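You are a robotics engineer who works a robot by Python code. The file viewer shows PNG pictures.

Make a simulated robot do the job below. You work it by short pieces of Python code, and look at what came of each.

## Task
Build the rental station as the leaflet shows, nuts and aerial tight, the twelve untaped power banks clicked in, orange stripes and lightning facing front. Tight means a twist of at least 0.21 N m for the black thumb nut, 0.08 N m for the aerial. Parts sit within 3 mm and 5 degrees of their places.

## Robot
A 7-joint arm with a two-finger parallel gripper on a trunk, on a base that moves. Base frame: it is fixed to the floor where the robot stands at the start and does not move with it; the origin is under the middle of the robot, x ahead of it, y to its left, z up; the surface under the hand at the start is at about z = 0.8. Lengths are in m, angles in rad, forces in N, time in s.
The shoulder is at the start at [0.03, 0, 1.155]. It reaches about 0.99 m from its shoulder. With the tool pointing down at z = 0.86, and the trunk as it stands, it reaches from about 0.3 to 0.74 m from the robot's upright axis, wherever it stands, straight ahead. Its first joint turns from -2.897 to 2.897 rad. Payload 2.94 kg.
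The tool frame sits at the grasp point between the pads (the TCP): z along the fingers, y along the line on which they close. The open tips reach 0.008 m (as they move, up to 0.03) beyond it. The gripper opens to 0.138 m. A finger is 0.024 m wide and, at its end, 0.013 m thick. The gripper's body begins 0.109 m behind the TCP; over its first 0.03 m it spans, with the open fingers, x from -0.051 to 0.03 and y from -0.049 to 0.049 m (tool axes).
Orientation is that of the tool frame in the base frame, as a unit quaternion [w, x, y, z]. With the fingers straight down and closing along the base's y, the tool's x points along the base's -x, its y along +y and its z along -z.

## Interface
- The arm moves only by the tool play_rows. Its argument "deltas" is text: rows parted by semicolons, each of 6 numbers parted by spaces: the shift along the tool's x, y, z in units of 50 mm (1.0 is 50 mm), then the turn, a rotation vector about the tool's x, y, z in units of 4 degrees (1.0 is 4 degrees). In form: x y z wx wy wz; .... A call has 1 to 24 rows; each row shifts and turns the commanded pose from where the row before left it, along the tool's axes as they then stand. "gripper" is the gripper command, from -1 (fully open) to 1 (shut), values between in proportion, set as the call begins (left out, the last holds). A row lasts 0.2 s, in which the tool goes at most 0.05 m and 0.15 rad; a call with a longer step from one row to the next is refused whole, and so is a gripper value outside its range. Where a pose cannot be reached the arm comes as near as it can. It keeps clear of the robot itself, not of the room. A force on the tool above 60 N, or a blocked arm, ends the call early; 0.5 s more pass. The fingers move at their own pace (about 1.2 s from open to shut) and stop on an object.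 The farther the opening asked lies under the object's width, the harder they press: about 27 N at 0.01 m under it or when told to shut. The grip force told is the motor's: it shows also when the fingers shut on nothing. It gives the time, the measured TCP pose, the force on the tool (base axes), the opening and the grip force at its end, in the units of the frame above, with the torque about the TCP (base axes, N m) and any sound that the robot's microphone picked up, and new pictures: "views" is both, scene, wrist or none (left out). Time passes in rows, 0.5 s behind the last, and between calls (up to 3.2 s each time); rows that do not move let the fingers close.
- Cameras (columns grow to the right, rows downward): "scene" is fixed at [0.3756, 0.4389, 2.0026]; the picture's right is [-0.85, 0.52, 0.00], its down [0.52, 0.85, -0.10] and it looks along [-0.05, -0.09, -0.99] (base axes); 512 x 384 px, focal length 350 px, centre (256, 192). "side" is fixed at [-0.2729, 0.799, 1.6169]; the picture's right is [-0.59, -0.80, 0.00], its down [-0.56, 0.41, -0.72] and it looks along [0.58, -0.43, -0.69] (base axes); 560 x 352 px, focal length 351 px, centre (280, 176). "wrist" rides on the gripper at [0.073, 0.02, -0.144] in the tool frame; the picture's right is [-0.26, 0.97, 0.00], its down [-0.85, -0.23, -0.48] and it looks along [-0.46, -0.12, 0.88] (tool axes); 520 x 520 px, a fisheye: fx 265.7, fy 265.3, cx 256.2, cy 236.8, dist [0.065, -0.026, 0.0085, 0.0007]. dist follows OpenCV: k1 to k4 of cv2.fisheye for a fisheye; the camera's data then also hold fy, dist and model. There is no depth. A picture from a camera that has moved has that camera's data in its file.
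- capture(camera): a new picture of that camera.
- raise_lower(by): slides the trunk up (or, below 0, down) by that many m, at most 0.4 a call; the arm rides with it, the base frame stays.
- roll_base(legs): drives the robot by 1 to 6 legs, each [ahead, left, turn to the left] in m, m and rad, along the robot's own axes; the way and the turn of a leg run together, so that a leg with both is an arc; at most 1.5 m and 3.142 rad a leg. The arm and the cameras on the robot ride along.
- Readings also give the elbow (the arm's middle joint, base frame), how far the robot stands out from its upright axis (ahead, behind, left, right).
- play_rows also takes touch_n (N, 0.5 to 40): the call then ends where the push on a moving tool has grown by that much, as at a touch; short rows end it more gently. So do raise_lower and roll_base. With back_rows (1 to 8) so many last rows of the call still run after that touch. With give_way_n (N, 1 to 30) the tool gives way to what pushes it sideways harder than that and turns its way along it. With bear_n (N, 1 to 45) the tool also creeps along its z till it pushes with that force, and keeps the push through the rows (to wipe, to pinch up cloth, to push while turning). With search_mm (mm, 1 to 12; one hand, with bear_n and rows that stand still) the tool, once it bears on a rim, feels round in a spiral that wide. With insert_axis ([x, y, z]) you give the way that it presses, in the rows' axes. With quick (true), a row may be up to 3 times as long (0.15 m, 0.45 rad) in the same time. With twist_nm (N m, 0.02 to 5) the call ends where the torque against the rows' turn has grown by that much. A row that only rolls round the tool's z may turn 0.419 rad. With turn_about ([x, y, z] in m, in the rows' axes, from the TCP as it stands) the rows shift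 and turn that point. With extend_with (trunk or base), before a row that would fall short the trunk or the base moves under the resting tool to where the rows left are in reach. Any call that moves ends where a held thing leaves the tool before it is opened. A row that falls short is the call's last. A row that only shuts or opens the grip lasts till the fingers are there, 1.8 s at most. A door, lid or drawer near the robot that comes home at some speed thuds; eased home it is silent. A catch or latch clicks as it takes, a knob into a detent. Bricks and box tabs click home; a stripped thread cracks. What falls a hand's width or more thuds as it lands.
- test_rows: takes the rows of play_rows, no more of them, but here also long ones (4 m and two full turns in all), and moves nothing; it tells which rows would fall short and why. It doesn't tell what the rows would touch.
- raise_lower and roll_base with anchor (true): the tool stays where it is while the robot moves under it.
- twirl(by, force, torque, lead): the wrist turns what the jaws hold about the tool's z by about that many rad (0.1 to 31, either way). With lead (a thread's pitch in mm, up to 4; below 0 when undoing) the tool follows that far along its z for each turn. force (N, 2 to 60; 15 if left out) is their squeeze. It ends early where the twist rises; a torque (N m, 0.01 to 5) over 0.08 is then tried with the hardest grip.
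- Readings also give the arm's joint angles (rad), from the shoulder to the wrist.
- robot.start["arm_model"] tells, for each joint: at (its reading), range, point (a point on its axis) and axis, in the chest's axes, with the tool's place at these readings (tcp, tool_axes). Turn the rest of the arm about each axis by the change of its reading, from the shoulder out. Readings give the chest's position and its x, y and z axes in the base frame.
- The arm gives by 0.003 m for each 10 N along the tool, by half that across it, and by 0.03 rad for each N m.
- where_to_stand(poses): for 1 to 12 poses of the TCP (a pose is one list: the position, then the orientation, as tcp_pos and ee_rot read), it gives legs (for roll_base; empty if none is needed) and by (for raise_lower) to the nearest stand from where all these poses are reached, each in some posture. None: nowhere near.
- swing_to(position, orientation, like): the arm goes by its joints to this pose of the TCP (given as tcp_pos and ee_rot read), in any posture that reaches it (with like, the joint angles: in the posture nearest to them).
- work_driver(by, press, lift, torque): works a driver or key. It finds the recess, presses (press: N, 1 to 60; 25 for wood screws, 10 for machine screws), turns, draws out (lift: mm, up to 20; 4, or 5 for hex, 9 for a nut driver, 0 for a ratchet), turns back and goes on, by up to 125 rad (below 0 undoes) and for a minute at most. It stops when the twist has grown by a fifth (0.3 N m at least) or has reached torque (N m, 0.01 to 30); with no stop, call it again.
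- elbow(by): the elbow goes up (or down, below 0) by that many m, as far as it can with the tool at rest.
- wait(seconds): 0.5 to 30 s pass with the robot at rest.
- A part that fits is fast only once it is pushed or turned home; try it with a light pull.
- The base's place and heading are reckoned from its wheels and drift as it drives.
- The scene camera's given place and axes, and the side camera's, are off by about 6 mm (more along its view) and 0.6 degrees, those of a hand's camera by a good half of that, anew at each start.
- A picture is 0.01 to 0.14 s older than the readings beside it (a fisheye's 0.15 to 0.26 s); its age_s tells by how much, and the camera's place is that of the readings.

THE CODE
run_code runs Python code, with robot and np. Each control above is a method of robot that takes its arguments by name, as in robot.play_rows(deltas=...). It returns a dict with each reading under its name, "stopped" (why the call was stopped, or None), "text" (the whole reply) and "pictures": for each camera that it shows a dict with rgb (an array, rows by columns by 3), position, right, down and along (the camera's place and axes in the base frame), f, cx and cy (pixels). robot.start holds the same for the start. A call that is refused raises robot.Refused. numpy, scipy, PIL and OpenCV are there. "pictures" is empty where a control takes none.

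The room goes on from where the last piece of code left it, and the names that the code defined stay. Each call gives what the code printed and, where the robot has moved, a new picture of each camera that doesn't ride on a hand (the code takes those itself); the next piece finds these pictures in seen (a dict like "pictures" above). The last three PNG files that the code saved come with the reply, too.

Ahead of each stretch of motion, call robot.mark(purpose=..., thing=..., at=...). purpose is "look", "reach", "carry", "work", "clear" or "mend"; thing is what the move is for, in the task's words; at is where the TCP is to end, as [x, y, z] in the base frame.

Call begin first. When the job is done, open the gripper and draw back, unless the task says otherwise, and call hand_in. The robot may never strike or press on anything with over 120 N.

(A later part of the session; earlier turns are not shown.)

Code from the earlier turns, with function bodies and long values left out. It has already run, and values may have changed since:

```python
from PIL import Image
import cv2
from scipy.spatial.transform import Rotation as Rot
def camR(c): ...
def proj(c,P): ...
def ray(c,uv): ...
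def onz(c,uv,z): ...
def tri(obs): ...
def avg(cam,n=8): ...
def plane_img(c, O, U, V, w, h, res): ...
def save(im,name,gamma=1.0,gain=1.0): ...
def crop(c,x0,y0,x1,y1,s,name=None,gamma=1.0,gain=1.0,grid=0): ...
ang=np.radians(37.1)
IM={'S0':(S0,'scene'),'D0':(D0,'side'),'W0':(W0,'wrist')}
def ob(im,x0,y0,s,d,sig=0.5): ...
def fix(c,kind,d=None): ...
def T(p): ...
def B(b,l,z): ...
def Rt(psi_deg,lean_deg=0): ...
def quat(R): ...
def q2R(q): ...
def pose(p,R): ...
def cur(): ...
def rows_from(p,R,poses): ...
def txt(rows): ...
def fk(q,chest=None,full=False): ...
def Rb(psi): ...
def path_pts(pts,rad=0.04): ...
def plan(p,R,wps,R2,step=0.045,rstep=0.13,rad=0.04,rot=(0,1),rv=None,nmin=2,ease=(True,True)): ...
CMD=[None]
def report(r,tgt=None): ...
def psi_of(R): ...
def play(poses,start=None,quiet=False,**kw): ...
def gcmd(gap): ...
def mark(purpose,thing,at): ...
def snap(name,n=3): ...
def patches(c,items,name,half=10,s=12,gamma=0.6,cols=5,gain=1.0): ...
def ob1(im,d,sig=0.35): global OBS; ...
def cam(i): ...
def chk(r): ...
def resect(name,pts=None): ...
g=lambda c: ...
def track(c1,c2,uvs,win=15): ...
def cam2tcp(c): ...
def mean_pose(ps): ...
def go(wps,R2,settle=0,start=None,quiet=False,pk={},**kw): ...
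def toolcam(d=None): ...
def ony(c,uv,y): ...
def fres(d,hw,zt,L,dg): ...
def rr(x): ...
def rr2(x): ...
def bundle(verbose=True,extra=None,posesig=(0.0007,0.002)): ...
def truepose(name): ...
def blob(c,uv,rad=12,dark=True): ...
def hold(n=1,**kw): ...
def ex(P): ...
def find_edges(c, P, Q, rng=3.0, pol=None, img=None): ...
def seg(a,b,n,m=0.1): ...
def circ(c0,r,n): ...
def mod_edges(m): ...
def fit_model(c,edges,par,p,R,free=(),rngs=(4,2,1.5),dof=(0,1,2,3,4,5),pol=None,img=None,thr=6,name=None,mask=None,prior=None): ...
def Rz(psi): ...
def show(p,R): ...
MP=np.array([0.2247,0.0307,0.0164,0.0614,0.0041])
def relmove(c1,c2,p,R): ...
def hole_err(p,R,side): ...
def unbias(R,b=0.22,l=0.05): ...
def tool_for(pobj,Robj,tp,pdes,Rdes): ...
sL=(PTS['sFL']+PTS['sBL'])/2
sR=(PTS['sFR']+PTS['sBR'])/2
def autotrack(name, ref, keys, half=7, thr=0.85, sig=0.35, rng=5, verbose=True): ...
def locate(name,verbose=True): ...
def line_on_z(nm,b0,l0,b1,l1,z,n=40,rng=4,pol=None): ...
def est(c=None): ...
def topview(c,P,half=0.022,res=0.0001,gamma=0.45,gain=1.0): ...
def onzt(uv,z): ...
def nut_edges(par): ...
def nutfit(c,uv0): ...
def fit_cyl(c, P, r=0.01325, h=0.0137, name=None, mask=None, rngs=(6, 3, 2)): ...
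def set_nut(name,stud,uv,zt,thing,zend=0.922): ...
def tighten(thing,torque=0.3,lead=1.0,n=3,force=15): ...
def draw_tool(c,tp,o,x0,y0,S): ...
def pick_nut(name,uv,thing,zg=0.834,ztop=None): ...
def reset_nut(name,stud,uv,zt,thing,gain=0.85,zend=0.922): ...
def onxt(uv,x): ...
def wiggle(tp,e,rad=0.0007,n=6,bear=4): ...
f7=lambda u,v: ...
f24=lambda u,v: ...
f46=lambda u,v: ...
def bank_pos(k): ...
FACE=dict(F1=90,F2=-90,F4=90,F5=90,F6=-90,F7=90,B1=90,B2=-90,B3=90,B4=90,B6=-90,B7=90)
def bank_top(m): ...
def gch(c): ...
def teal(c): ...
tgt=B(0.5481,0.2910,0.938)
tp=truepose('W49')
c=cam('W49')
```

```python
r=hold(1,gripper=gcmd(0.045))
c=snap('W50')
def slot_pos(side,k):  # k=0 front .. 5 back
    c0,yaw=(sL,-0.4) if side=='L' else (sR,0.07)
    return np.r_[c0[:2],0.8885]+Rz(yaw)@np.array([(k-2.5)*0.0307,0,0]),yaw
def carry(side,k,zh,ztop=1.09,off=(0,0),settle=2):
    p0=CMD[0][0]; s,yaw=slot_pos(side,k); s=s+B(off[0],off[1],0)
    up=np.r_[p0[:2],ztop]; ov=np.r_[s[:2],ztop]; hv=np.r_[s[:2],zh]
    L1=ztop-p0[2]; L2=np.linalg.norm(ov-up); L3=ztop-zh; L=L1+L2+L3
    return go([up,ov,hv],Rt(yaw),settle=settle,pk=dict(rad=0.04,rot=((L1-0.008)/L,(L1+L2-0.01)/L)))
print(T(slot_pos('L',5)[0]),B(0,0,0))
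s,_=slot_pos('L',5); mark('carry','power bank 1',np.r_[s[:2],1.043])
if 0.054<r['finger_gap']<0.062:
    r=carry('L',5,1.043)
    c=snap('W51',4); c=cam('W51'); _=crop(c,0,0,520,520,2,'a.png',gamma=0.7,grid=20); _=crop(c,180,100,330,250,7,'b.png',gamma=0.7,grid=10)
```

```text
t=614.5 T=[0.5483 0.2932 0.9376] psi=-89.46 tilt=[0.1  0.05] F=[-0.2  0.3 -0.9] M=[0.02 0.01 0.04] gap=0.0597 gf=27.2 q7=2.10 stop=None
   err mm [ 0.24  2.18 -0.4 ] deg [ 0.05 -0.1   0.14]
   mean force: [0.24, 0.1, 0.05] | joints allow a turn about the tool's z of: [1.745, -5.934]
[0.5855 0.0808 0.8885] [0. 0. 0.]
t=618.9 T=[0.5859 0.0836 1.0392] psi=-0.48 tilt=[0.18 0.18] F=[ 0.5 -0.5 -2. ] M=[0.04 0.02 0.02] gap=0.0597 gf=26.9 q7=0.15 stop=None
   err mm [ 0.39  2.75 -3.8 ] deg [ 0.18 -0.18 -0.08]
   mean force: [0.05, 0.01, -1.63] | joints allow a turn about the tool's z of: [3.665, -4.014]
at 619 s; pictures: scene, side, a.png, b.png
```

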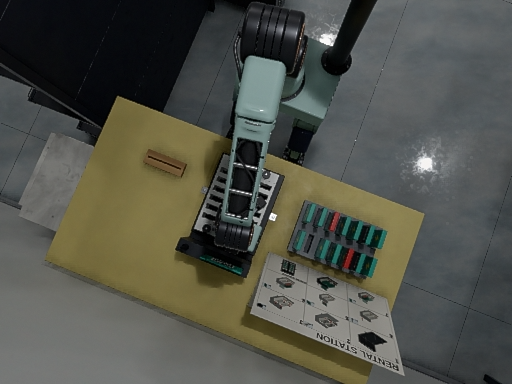

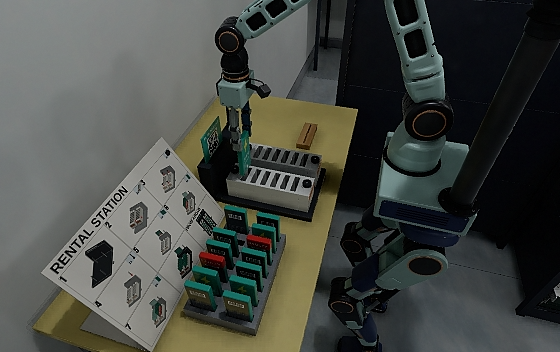

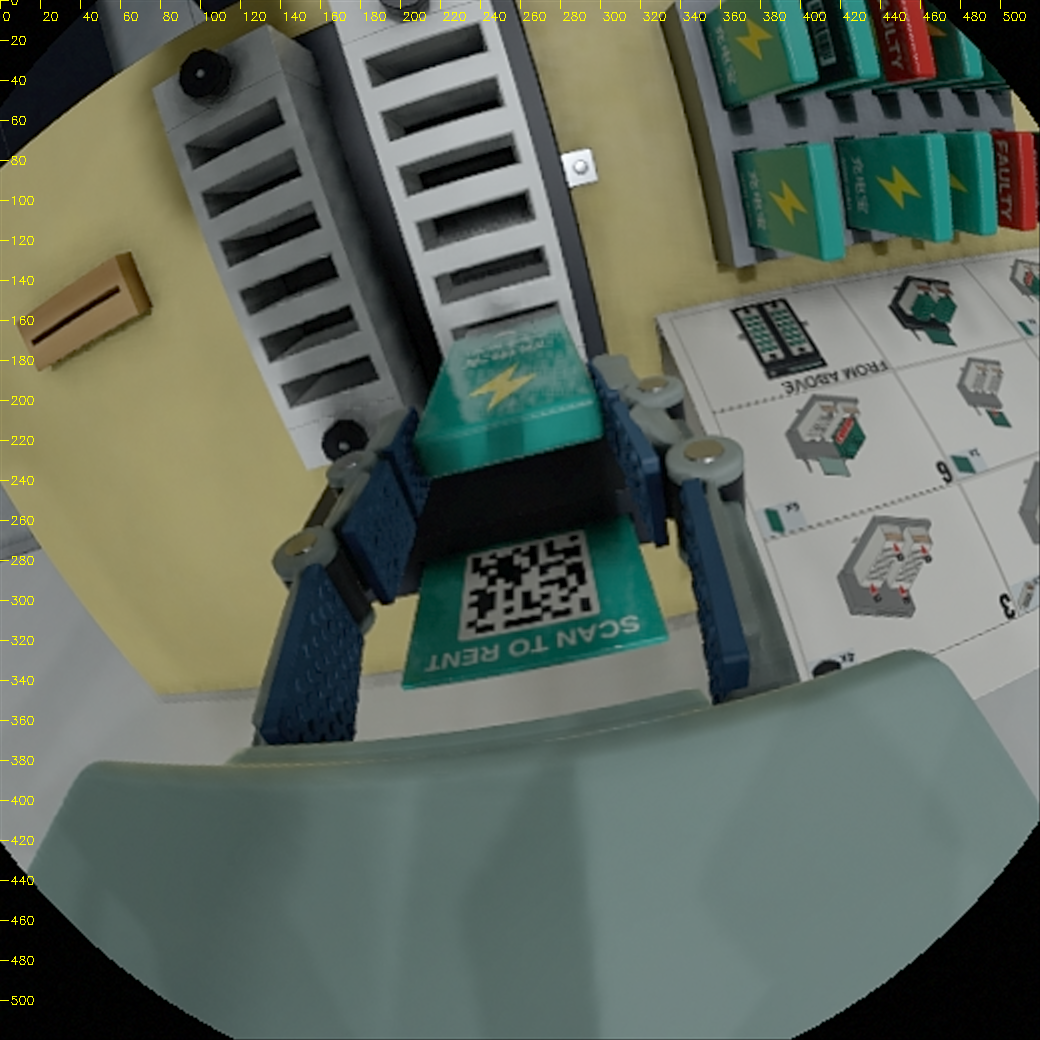

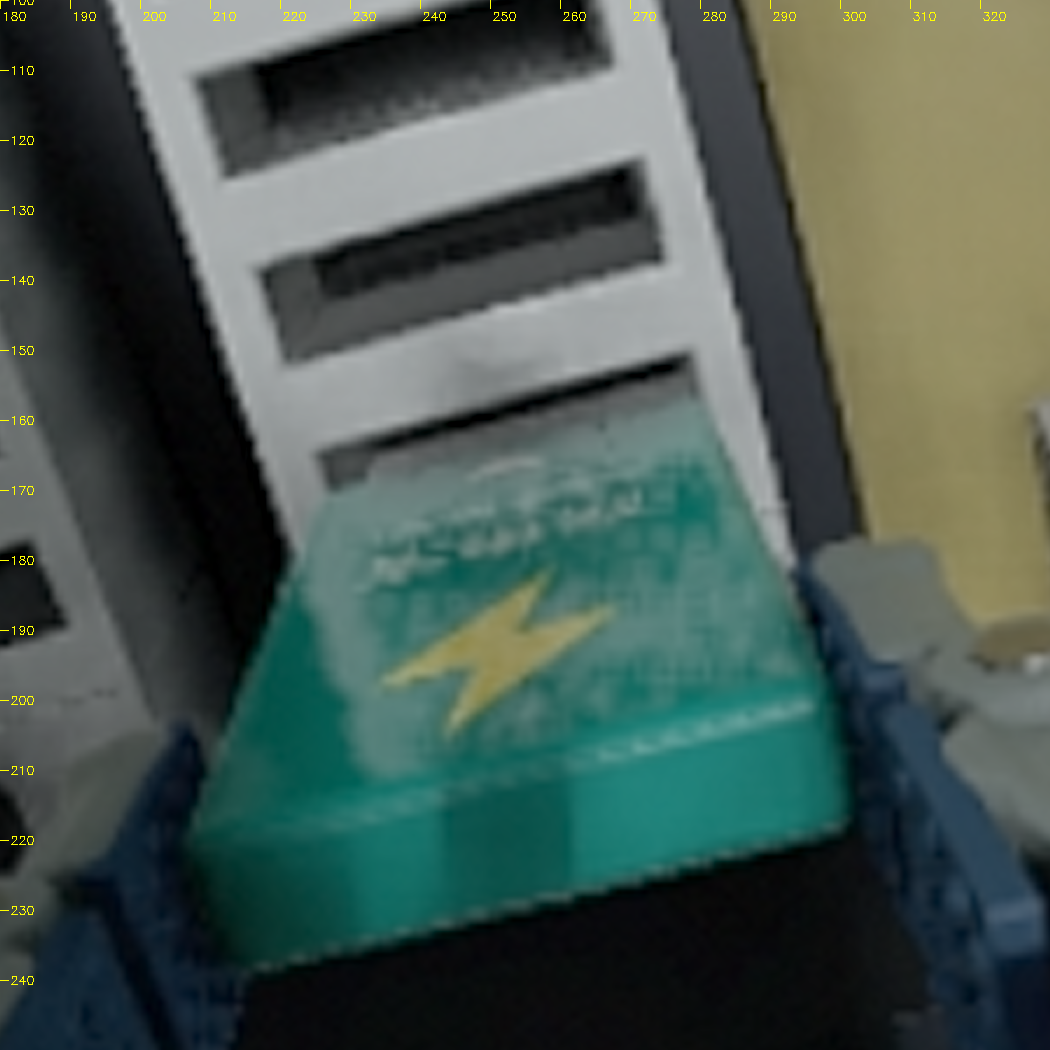

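```python
c=cam('W51'); tp=truepose('W51'); print(T(tp[0]))
def bank_edges(m):
    # frame: origin top centre, axes as tool (x to camera side, z down)
    w,t,L=m
    E=[seg((-t/2,-w/2,0),(-t/2,w/2,0),14,0.1),
       seg((t/2,-w/2,0.001),(t/2,-w/2,L),16,0.22),
       seg((t/2,w/2,L),(t/2,w/2,0.001),16,0.15),
       seg((t/2,-w/2,L),(t/2,w/2,L),20,0.1)]
    return np.vstack([e[0] for e in E]),np.vstack([e[1] for e in E])
for uv in [(227.5,170.2),(279.7,157)]: print(onxt(np.array(uv),0.008))
for L in (0.11,0.115,0.12,0.125,0.13): print(L,onzt(np.array((227.5,170.2)),L+0.008),onzt(np.array((279.7,157)),L+0.008))
def maskslots(k,side='L'):
    # keep only the slots in front of slot k
    def m(uv):
        ok=np.zeros(len(uv),bool); ok[:34*k]=True
        return ok
    return m
pm,Rm,_,q=fit_model(c,mod_edges,MP,np.r_[sL[:2],0.8885],Rz(-0.4),pol=1.0,dof=(0,1,2,5),mask=maskslots(5),name='a.png'); print(show(pm,Rm),q)
o=(np.clip(teal(c)*3+30,0,255)).astype(np.uint8); Image.fromarray(cv2.resize(o[100:250,180:330],None,fx=7,fy=7,interpolation=cv2.INTER_CUBIC)).save('b.png')
cs=avg('side',6); IM['S51']=(cs,'side'); _=crop(cam('S51'),200,80,290,200,9,'c.png',gamma=0.7,grid=10)
```

```text
[0.5858 0.0828 1.041 ]
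[ 0.008  -0.0269  0.1286]
[0.008  0.028  0.1249]
0.11 [ 0.0103 -0.025   0.118 ] [0.0095 0.0278 0.118 ]
0.115 [ 0.0092 -0.0259  0.123 ] [0.0084 0.028  0.123 ]
0.12 [ 0.0081 -0.0268  0.128 ] [0.0073 0.0281 0.128 ]
0.125 [ 0.007  -0.0276  0.133 ] [0.0062 0.0283 0.133 ]
0.13 [ 0.0059 -0.0285  0.138 ] [0.0051 0.0285 0.138 ]
[0.5076 0.0827 0.8906] yaw -0.41 tilt(b,l of up) [0. 0.] (170, 0.11)
at 619 s; pictures: a.png, b.png, c.png
```

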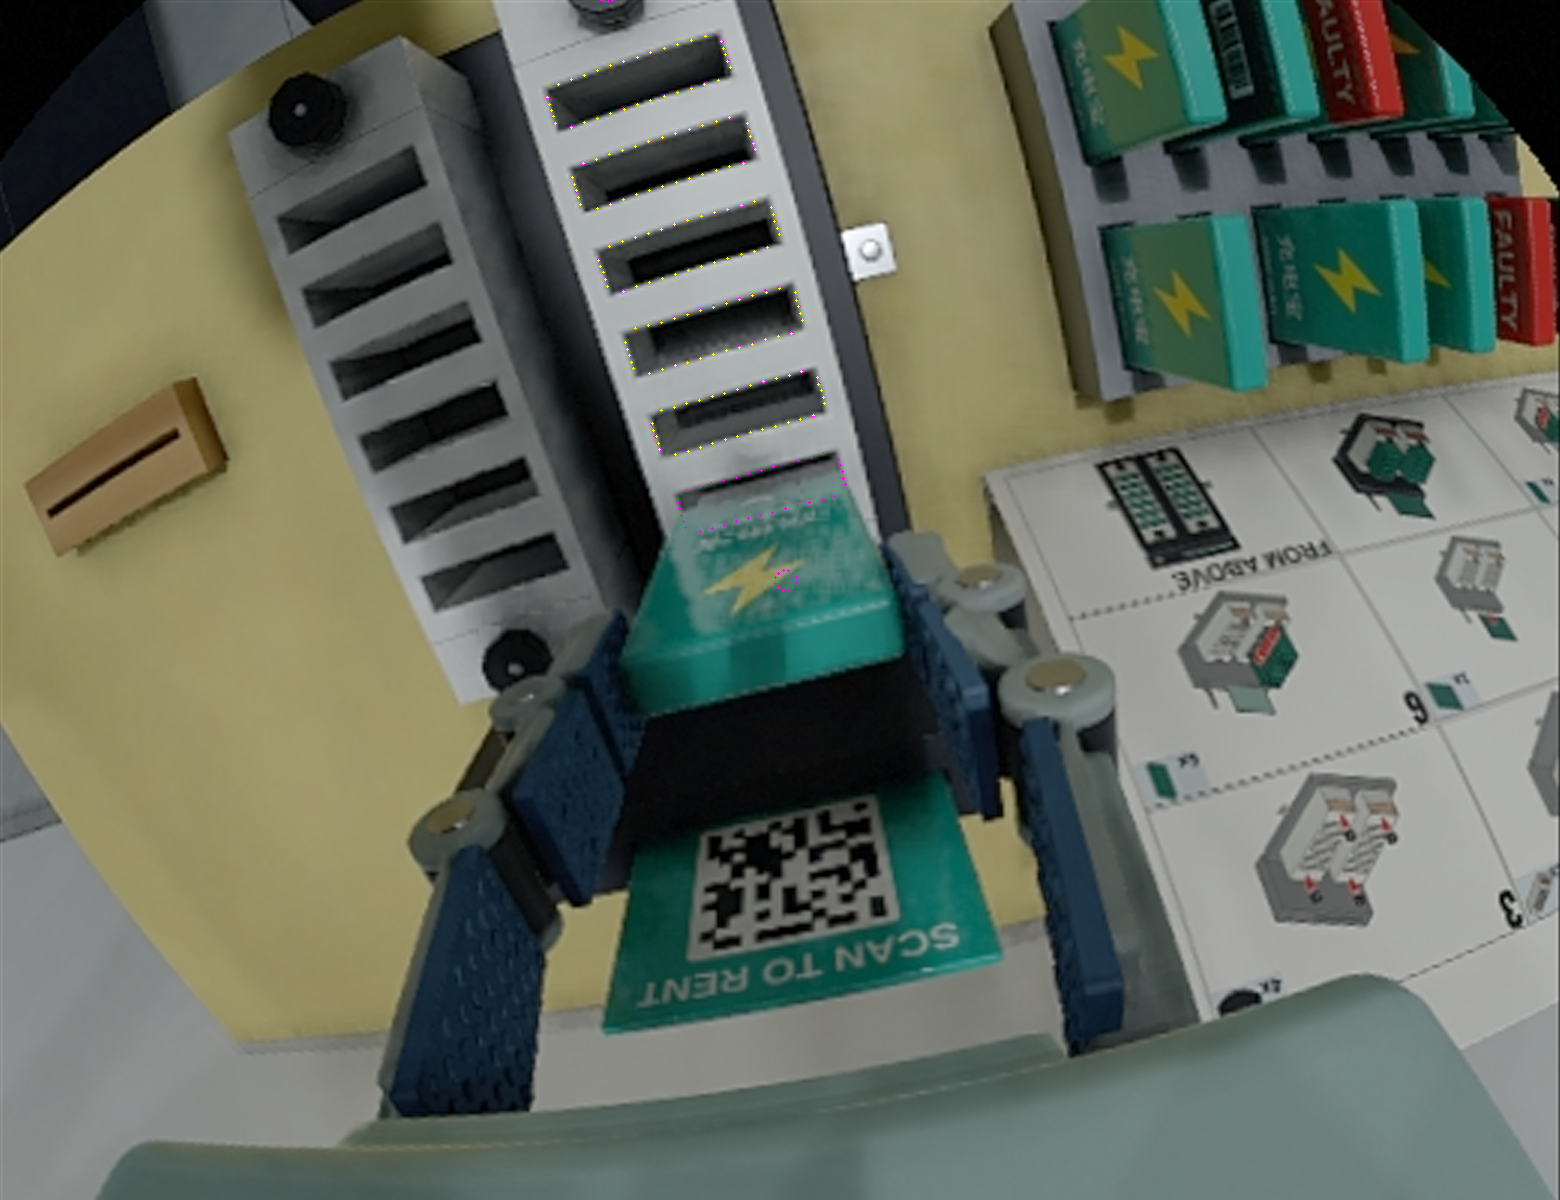

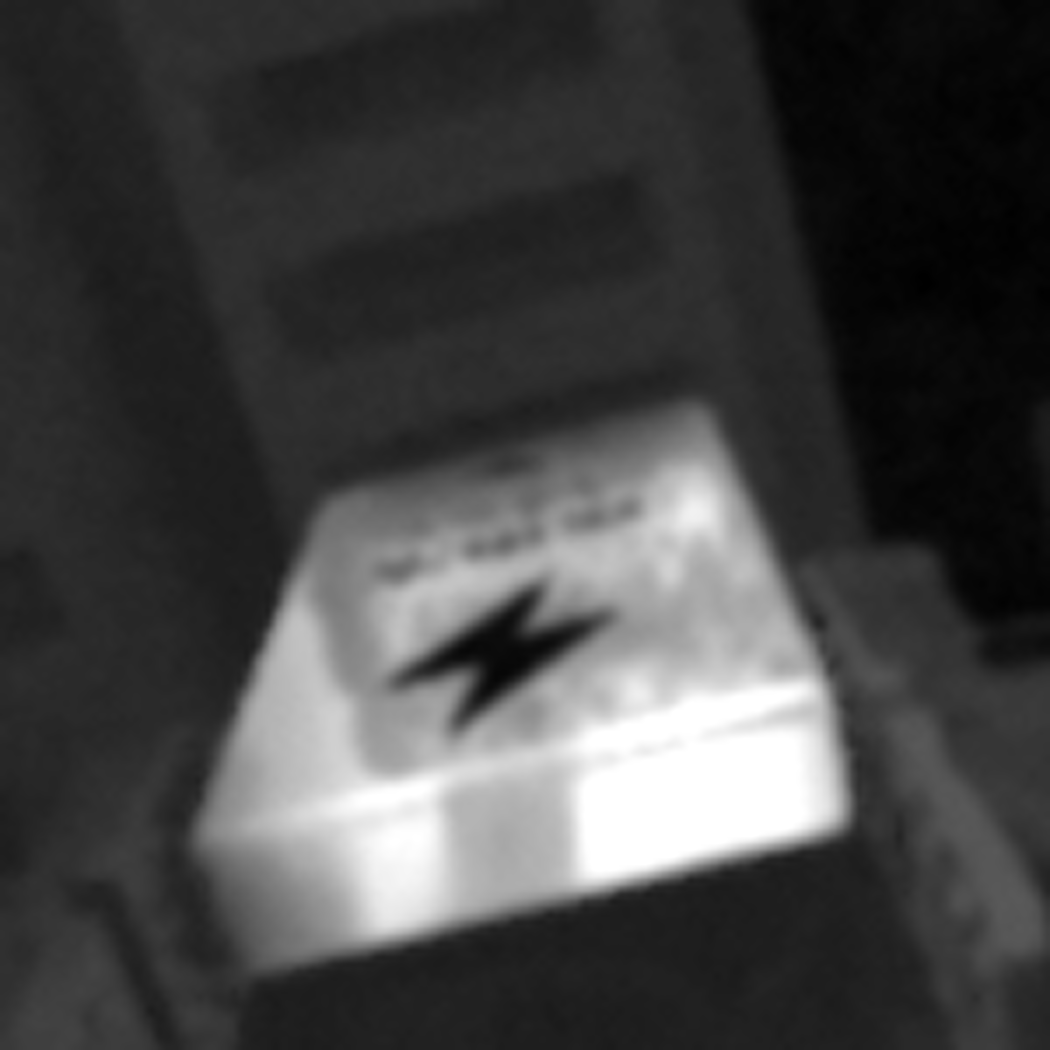

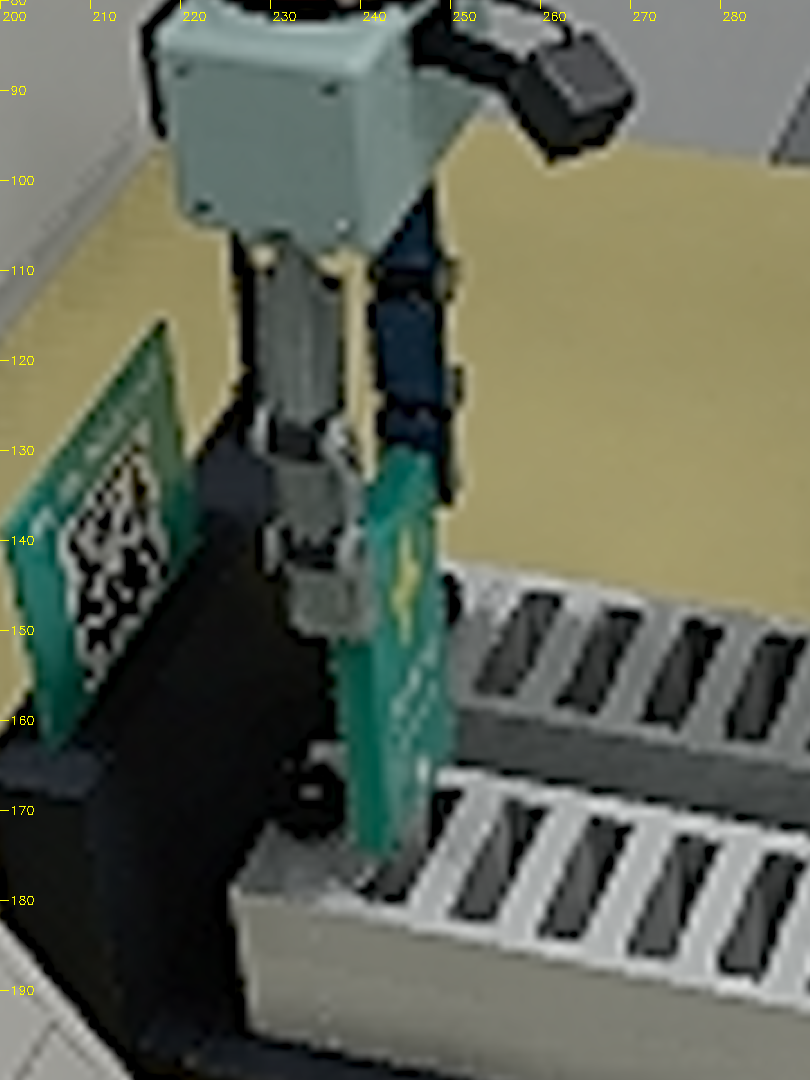

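```python
BW,BT,BL=0.0595,0.014,0.120
def fit_bank(name,ztop=0.008,draw=None):
    c=cam(name); tp=truepose(name)
    p0=tp[0]+tp[1]@np.array([0.0005,0,ztop]); R0=tp[1]
    def pr(p,R,pp):
        e=Rot.from_matrix(R0.T@R).as_rotvec(); return np.r_[e[2]/0.003*0.3,(pp[0]-BW)/0.001*0.3]
    p,R,par,q=fit_model(c,bank_edges,[BW,BT,BL],p0,R0,free=(0,),dof=(0,1,3,4,5),img=teal(c)*2,pol=None,thr=8,rngs=(4,2.5,2),prior=pr,name=draw)
    return p,R,par,q
def mod_vis(k):
    def f(m):
        H,pit,a,b,hw,xf=m; E=[]
        for j in range(k+1):
            x=(j-2.5)*pit; cs=[(x-a/2,-b/2,0),(x+a/2,-b/2,0),(x+a/2,b/2,0),(x-a/2,b/2,0)]
            if j<k:
                for i in range(4): E.append(seg(cs[i],cs[(i+1)%4],5 if i%2==0 else 12,0.2 if i%2==0 else 0.08))
            else: E.append(seg(cs[3],cs[0],16,0.06))
        xe=(k-2.5)*pit
        E.append(seg((xe,-hw,0),(-0.095,-hw,0),8+3*k,0.02)); E.append(seg((-0.095,hw,0),(xe,hw,0),8+3*k,0.02))
        return np.vstack([e[0] for e in E]),np.vstack([e[1] for e in E])
    return f
MV=np.r_[MP[:4],0.039,-0.13]
c=cam('W51')
pm,Rm,par,q=fit_model(c,mod_vis(5),MV,np.r_[sL[:2],0.8895],Rz(-0.4),pol=1.0,dof=(0,1,2,5),free=(2,3,4),name='a.png'); print(show(pm,Rm),par,q)
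p,R,par,q=fit_bank('W51',draw='b.png'); tp=truepose('W51')
print(tp[1].T@(p-tp[0]),np.degrees(Rot.from_matrix(tp[1].T@R).as_rotvec()),par,q)
bot=p+R@np.array([0,0,BL]); s=pm+Rm@np.array([2.5*0.0307,0,0]); print('bottom-slot',T(bot-s),'axis',np.degrees(T(R[:,2])[:2]))
```

```text
[0.5076 0.0826 0.8906] yaw -0.43 tilt(b,l of up) [0. 0.] [ 0.2247  0.0307  0.0165  0.0612  0.0388 -0.13  ] (232, 0.08)
[0.0009 0.0004 0.008 ] [0.2947 0.0778 0.0145] [0.0574 0.014  0.12  ] (66, 0.09)
bottom-slot [0.0009 0.0009 0.0224] axis [ 0.1007 -0.1813]
at 619 s; pictures: a.png, b.png
```

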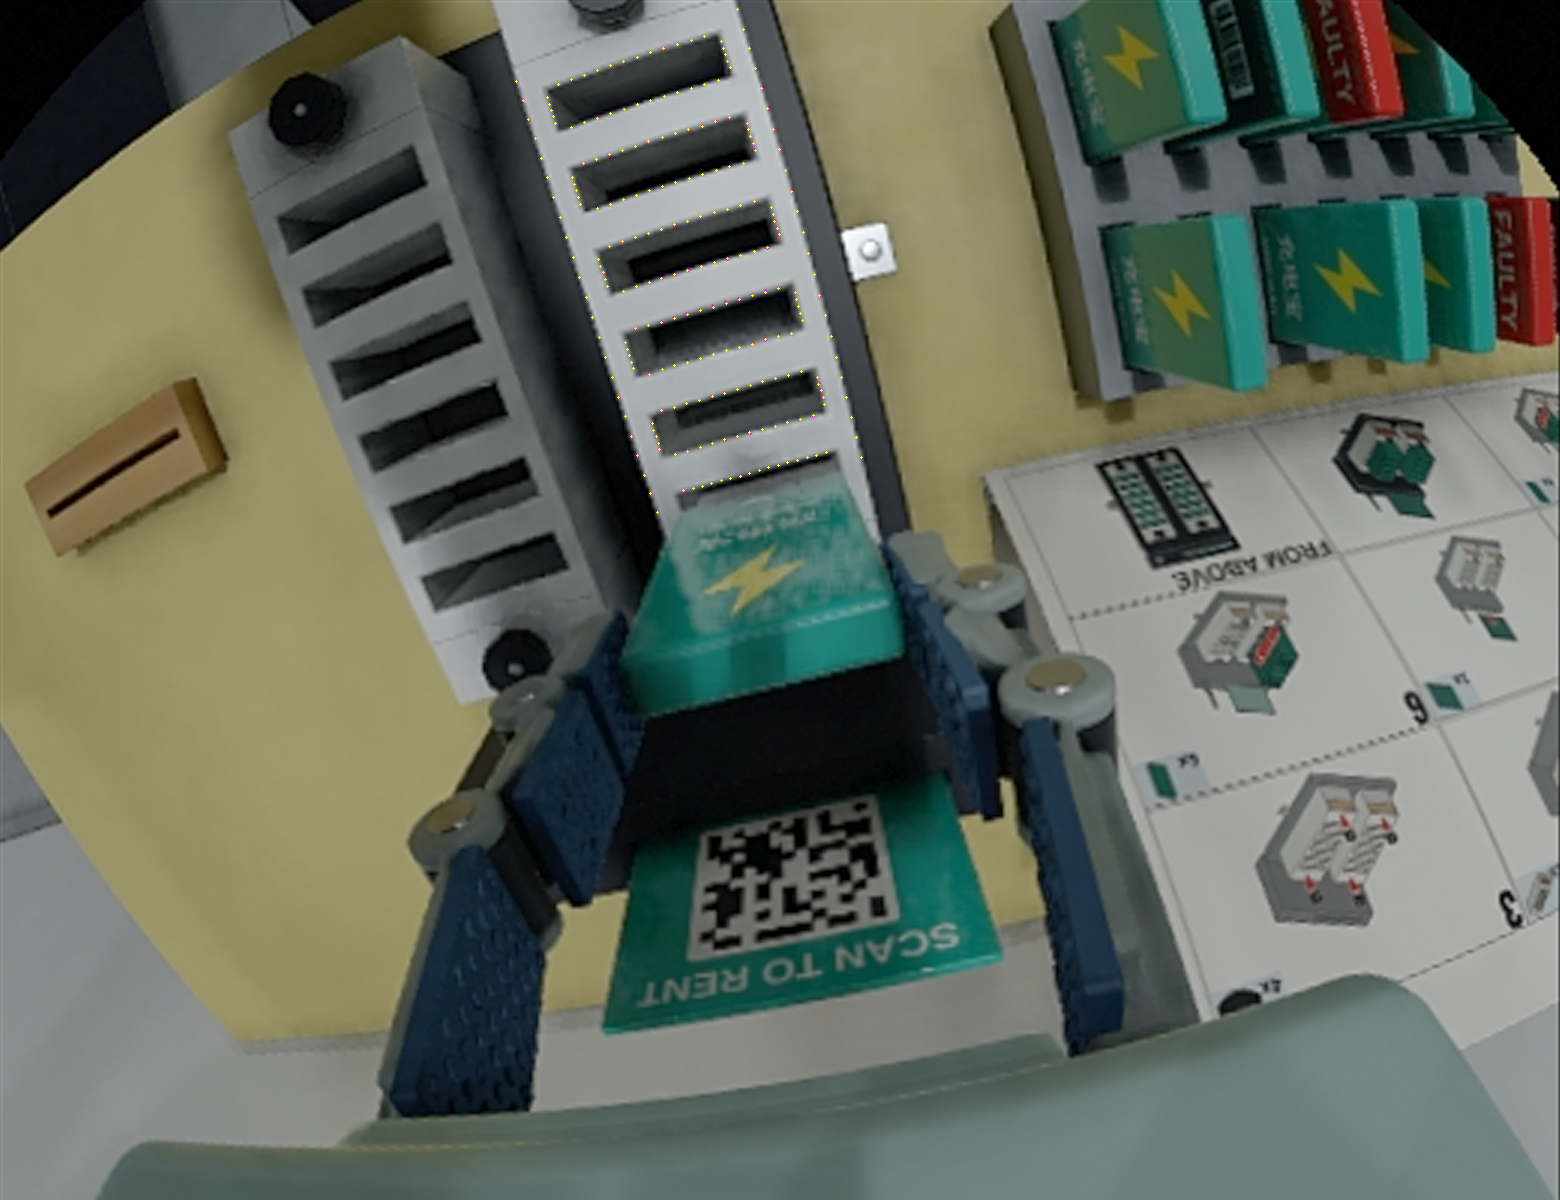

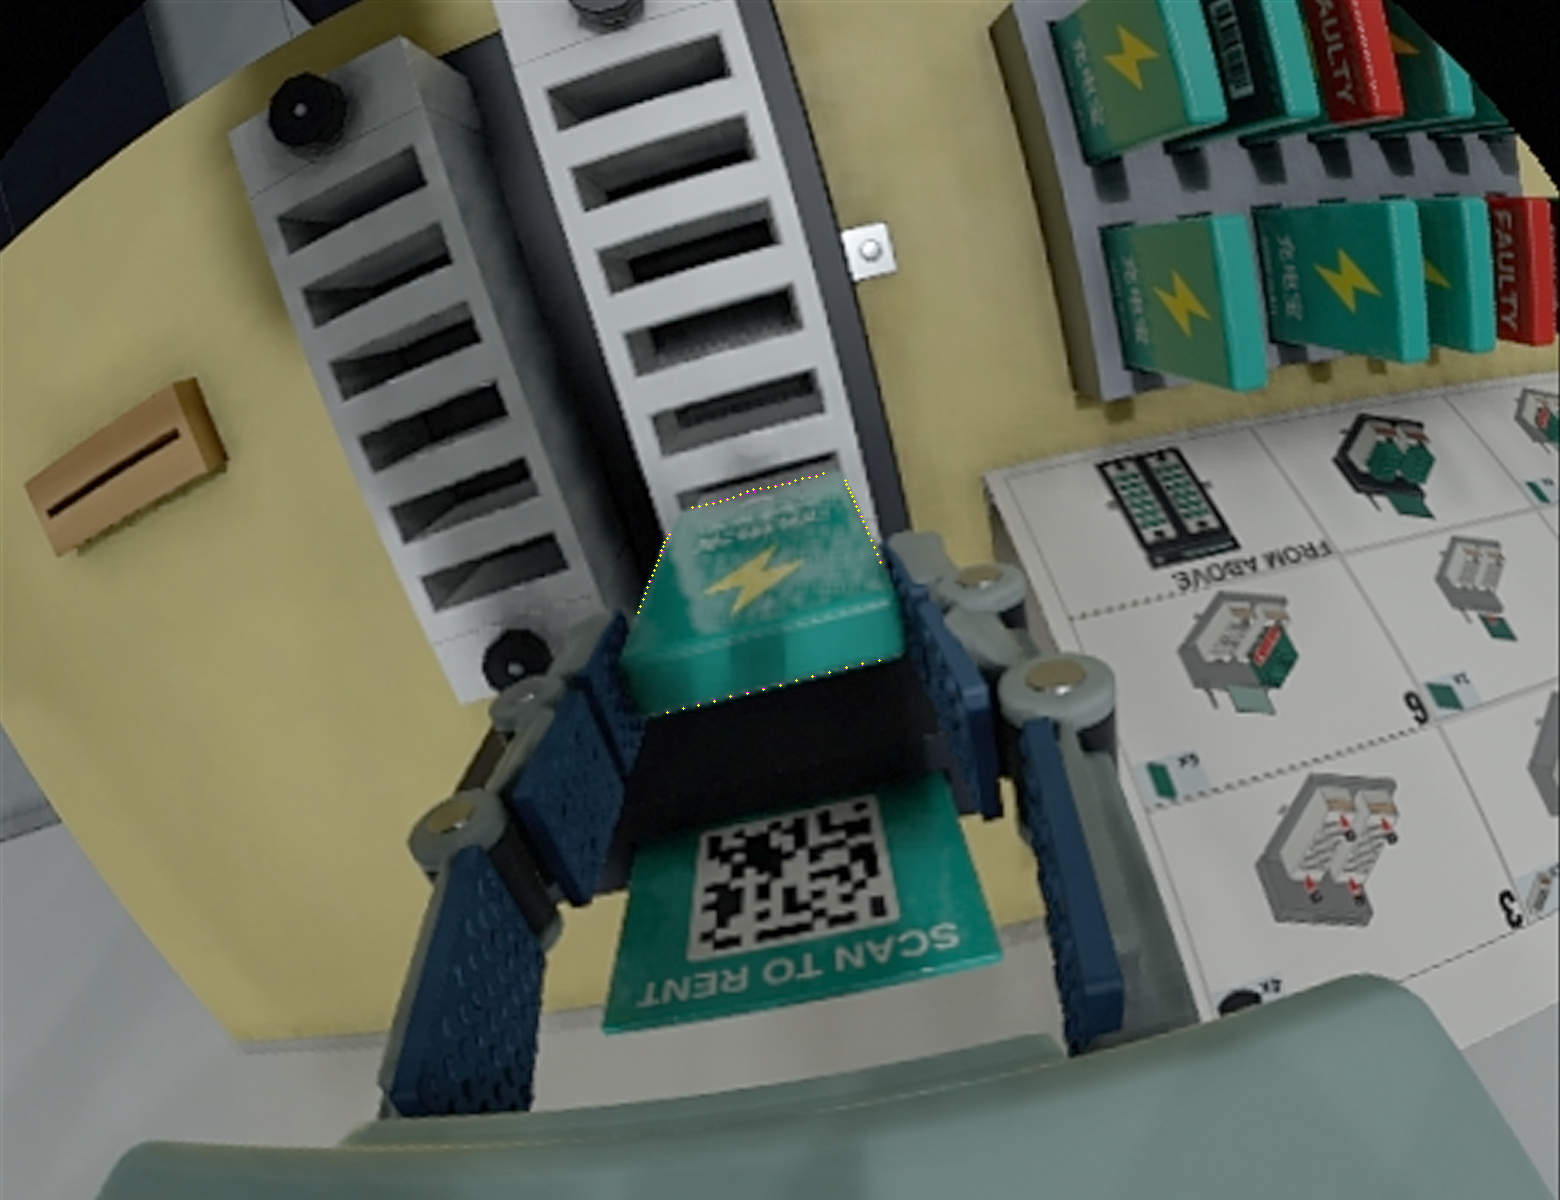

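```python
p0,R0=CMD[0]; xy=p0+B(-0.0009,-0.0009,0)
tgt=np.r_[xy[:2],0.955]; mark('carry','power bank 1',tgt)
r=go([np.r_[xy[:2],1.033],tgt],R0,pk=dict(rad=0.004,step=0.012),touch_n=6)
c=snap('W52',3); c=cam('W52'); _=crop(c,0,0,520,400,3,'a.png',gamma=0.7,grid=20); print(T(truepose('W52')[0]))
```

```text
t=623.2 T=[0.5853 0.0813 0.9578] psi=-0.37 tilt=[0.29 0.14] F=[ 3.8  2.5 -3.3] M=[ 0.08 -0.14  0.02] gap=0.0597 gf=26.7 q7=0.15 stop=stopped in row 10: the force on the tool changed by as much as was asked; the commanded pose now lies on the row's line, as far along as the tool got
   err mm [0.68 1.35 2.8 ] deg [ 0.14 -0.29  0.02]
   joints allow a turn about the tool's z of: [3.665, -4.014] | heard: snap | stopped in row 10: the force on the tool changed by as much as was asked; the commanded pose now lies on the row's line, as far along as the tool got
[0.5835 0.0817 0.9568]
at 623 s; pictures: scene, side, a.png
```

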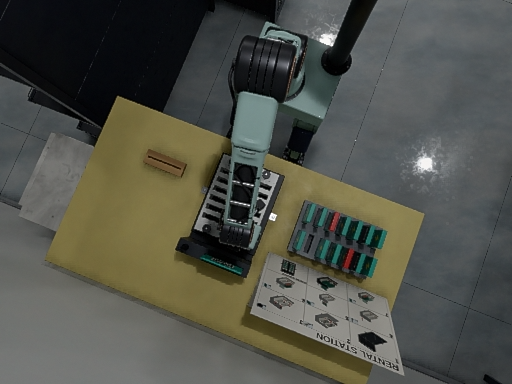

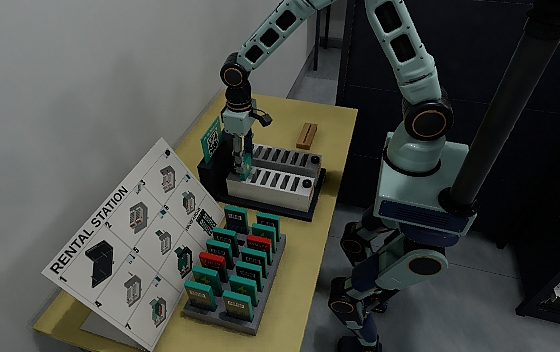

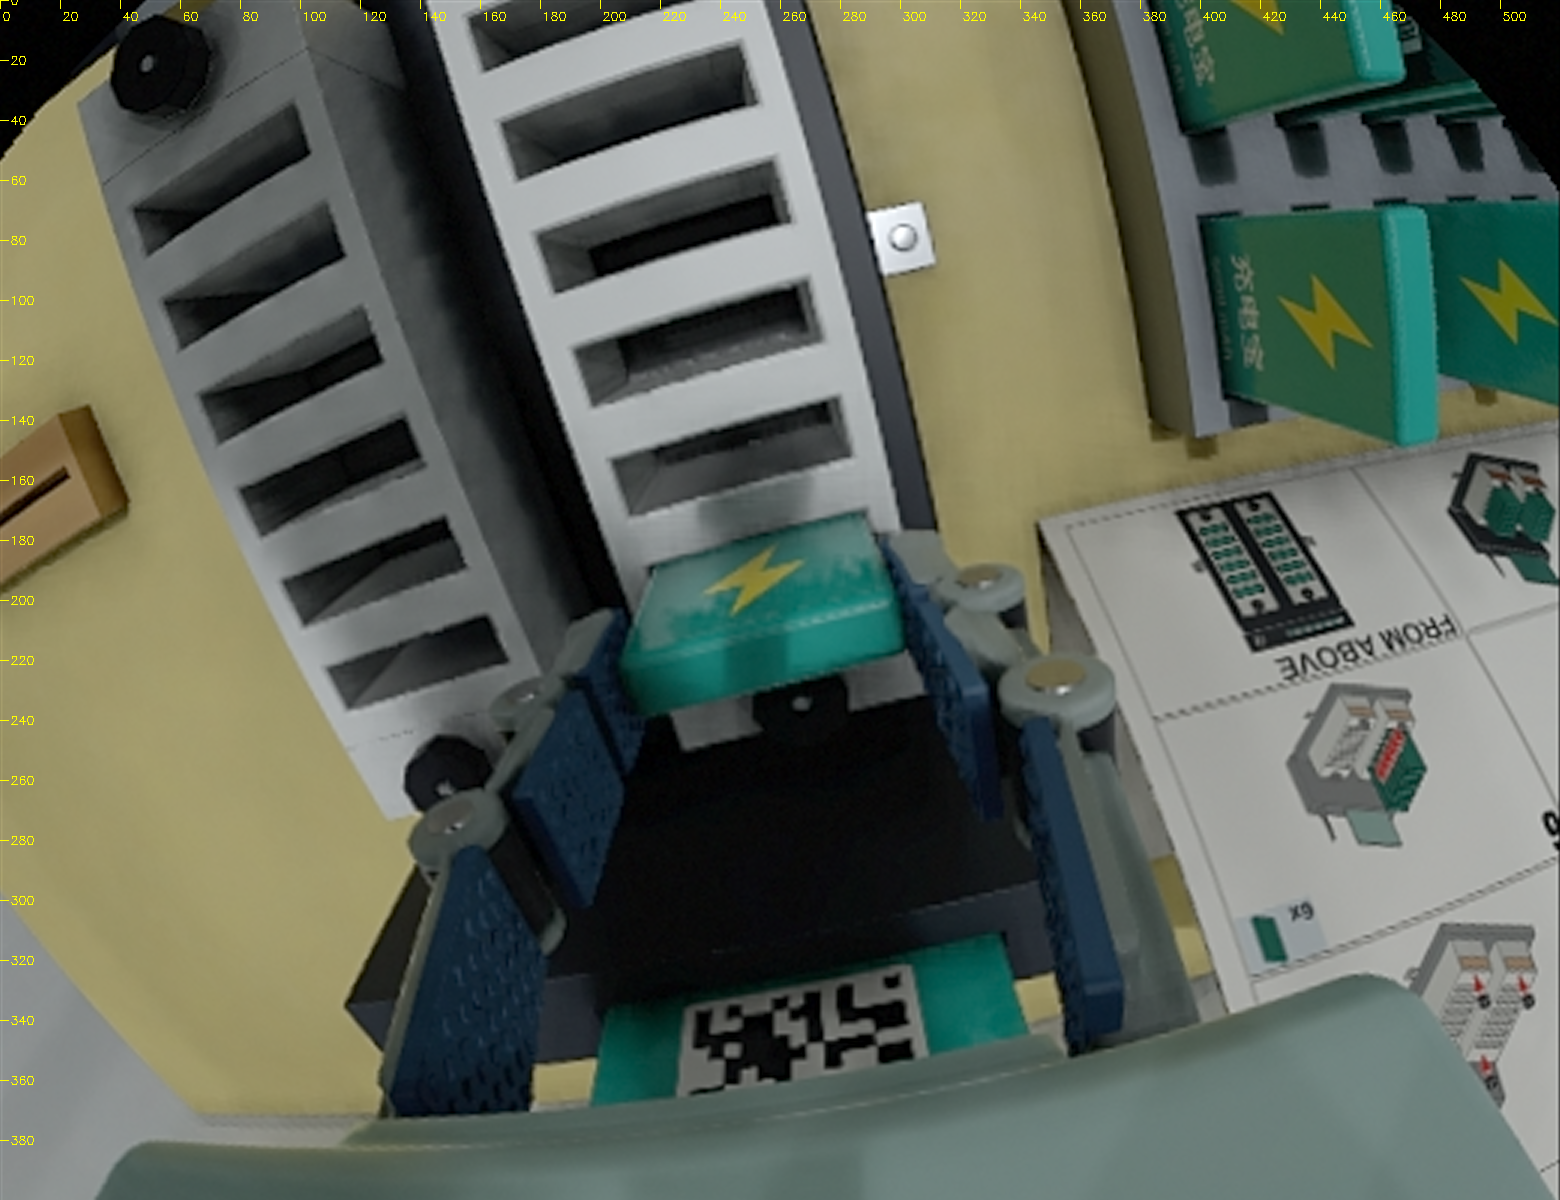

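```python
pc,Rc=cur(); z0=pc[2]
CMD[0]=(np.r_[CMD[0][0][:2],z0],CMD[0][1])
tgt=CMD[0][0]+[0,0,0.002]; mark('work','power bank 1',tgt)
r=play([(tgt,CMD[0][1])]*3,start=CMD[0])
c=snap('W53',3); c=cam('W53')
for n in ('W52','W53'):
    pm,Rm,par,q=fit_model(cam(n),mod_vis(5),MV,np.r_[sL[:2],0.8895],Rz(-0.4),pol=1.0,dof=(0,1,2,5)); tp=truepose(n); print(n,show(pm,Rm),q,'tcp-slot',T(tp[0]-pm-Rm@[0.07675,0,0]))
```

```text
t=623.9 T=[0.5853 0.0813 0.9578] psi=-0.37 tilt=[0.29 0.14] F=[ 4.5  3.3 -6.1] M=[ 0.07 -0.16 -0.04] gap=0.0597 gf=27.2 q7=0.15 stop=None
   err mm [ 0.68  1.35 -2.  ] deg [ 0.14 -0.29  0.02]
   mean force: [0.99, 5.35, -7.12] | joints allow a turn about the tool's z of: [3.665, -4.014]
W52 [0.506  0.0823 0.8885] yaw -0.34 tilt(b,l of up) [0. 0.] (206, 0.13) tcp-slot [ 0.0008 -0.0002  0.0683]
W53 [0.5059 0.0823 0.8885] yaw -0.35 tilt(b,l of up) [0. 0.] (206, 0.14) tcp-slot [ 0.0008 -0.0002  0.0683]
at 624 s; pictures: scene, side
```

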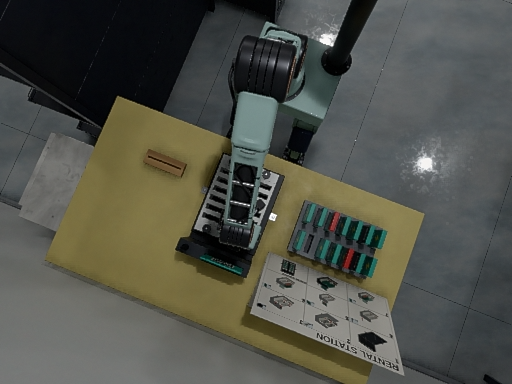

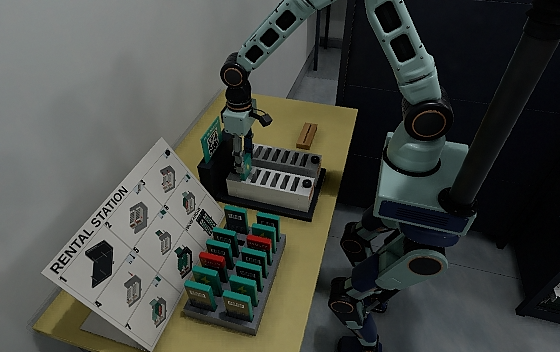

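```python
GO=0.076
def bank_cmd(k):
    n=int(k[1])-2
    return B((0.5484 if k[0]=='B' else 0.4584)-0.00025*n,0.2915+0.0378*n-(0.0007 if k[0]=='F' else 0),0.938)
def release(thing,z=0.990):
    p0,R0=CMD[0]; tgt=np.r_[p0[:2],z]; mark('clear',thing,tgt)
    return play([(p0,R0)]*2+plan(p0,R0,[tgt],R0,step=0.02),start=CMD[0],gripper=gcmd(GO))
def reach(k,thing,off=(0,0)):
    p0,R0=CMD[0]; tgt=bank_cmd(k)+B(off[0],off[1],0); R2=Rt(FACE[k]+0.5); mark('reach',thing,tgt)
    d=tgt-p0; d[2]=0; L=np.linalg.norm(d); u=d/L
    a=np.r_[(p0+u*0.03)[:2],1.008]; b=np.r_[tgt[:2],1.008]; h=np.r_[tgt[:2],0.972]
    poses=plan(p0,R0,[a,b,h],R2,rad=0.035,rot=(0.03,0.84),rstep=0.14)
    poses+=[(np.r_[tgt[:2],z],R2) for z in (0.963,0.953,0.944,0.938,0.938,0.938)]
    return play(poses,start=CMD[0])
def look_bank(name,k):
    c=snap(name,3); c=cam(name); tp=truepose(name); res={}
    for kk in [k]+[k[0]+str(int(k[1])+d) for d in (-1,1) if 1<=int(k[1])+d<=7]:
        if kk in TAKEN or kk in ('F3','B5'): continue
        p0=bank_cmd(kk)-bank_cmd(k)+np.r_[tp[0][:2],tp[0][2]-0.0085]
        p,R,par,q=fit_model(c,bank_top,[0.059,0.0142],p0,Rz(90.5),dof=(0,1,5),img=teal(c),thr=4,rngs=(6,3,1.5),name='a.png' if kk==k else None)
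        res[kk]=tp[1].T@(p-tp[0]); print(kk,'in tool mm',np.round(res[kk]*1000,1),'yaw rel %.2f'%((psi_of(tp[1])-np.degrees(np.arctan2(R[1,0],R[0,0])-ang)+90)%180-90),q)
    return res
TAKEN={'B2'}
r=release('power bank 1')
r=reach('B1','power bank 2')
res=look_bank('W54','B1')
```

```text
t=626.5 T=[0.5849 0.0804 0.9897] psi=-0.37 tilt=[0.18 0.18] F=[0.3 0.9 0.1] M=[-0.   -0.04  0.01] gap=0.0757 gf=0.0 q7=0.15 stop=None
   err mm [ 0.24  0.43 -0.3 ] deg [ 0.18 -0.18  0.02]
   joints allow a turn about the tool's z of: [3.665, -4.014]
t=630.6 T=[0.5486 0.2544 0.9382] psi=90.69 tilt=[0.1  0.05] F=[-0.5 -0.3 -0.4] M=[0.02 0.02 0.  ] gap=0.0757 gf=0.0 q7=-0.83 stop=None
   err mm [-0.06  0.68  0.2 ] deg [ 0.05 -0.1   0.19]
   mean force: [-0.21, -0.51, -0.16] | joints allow a turn about the tool's z of: [4.887, -2.793]
B1 in tool mm [-0.1  0.4  8.5] yaw rel -0.08 (29, 0.17)
at 631 s; pictures: scene, side, a.png
```

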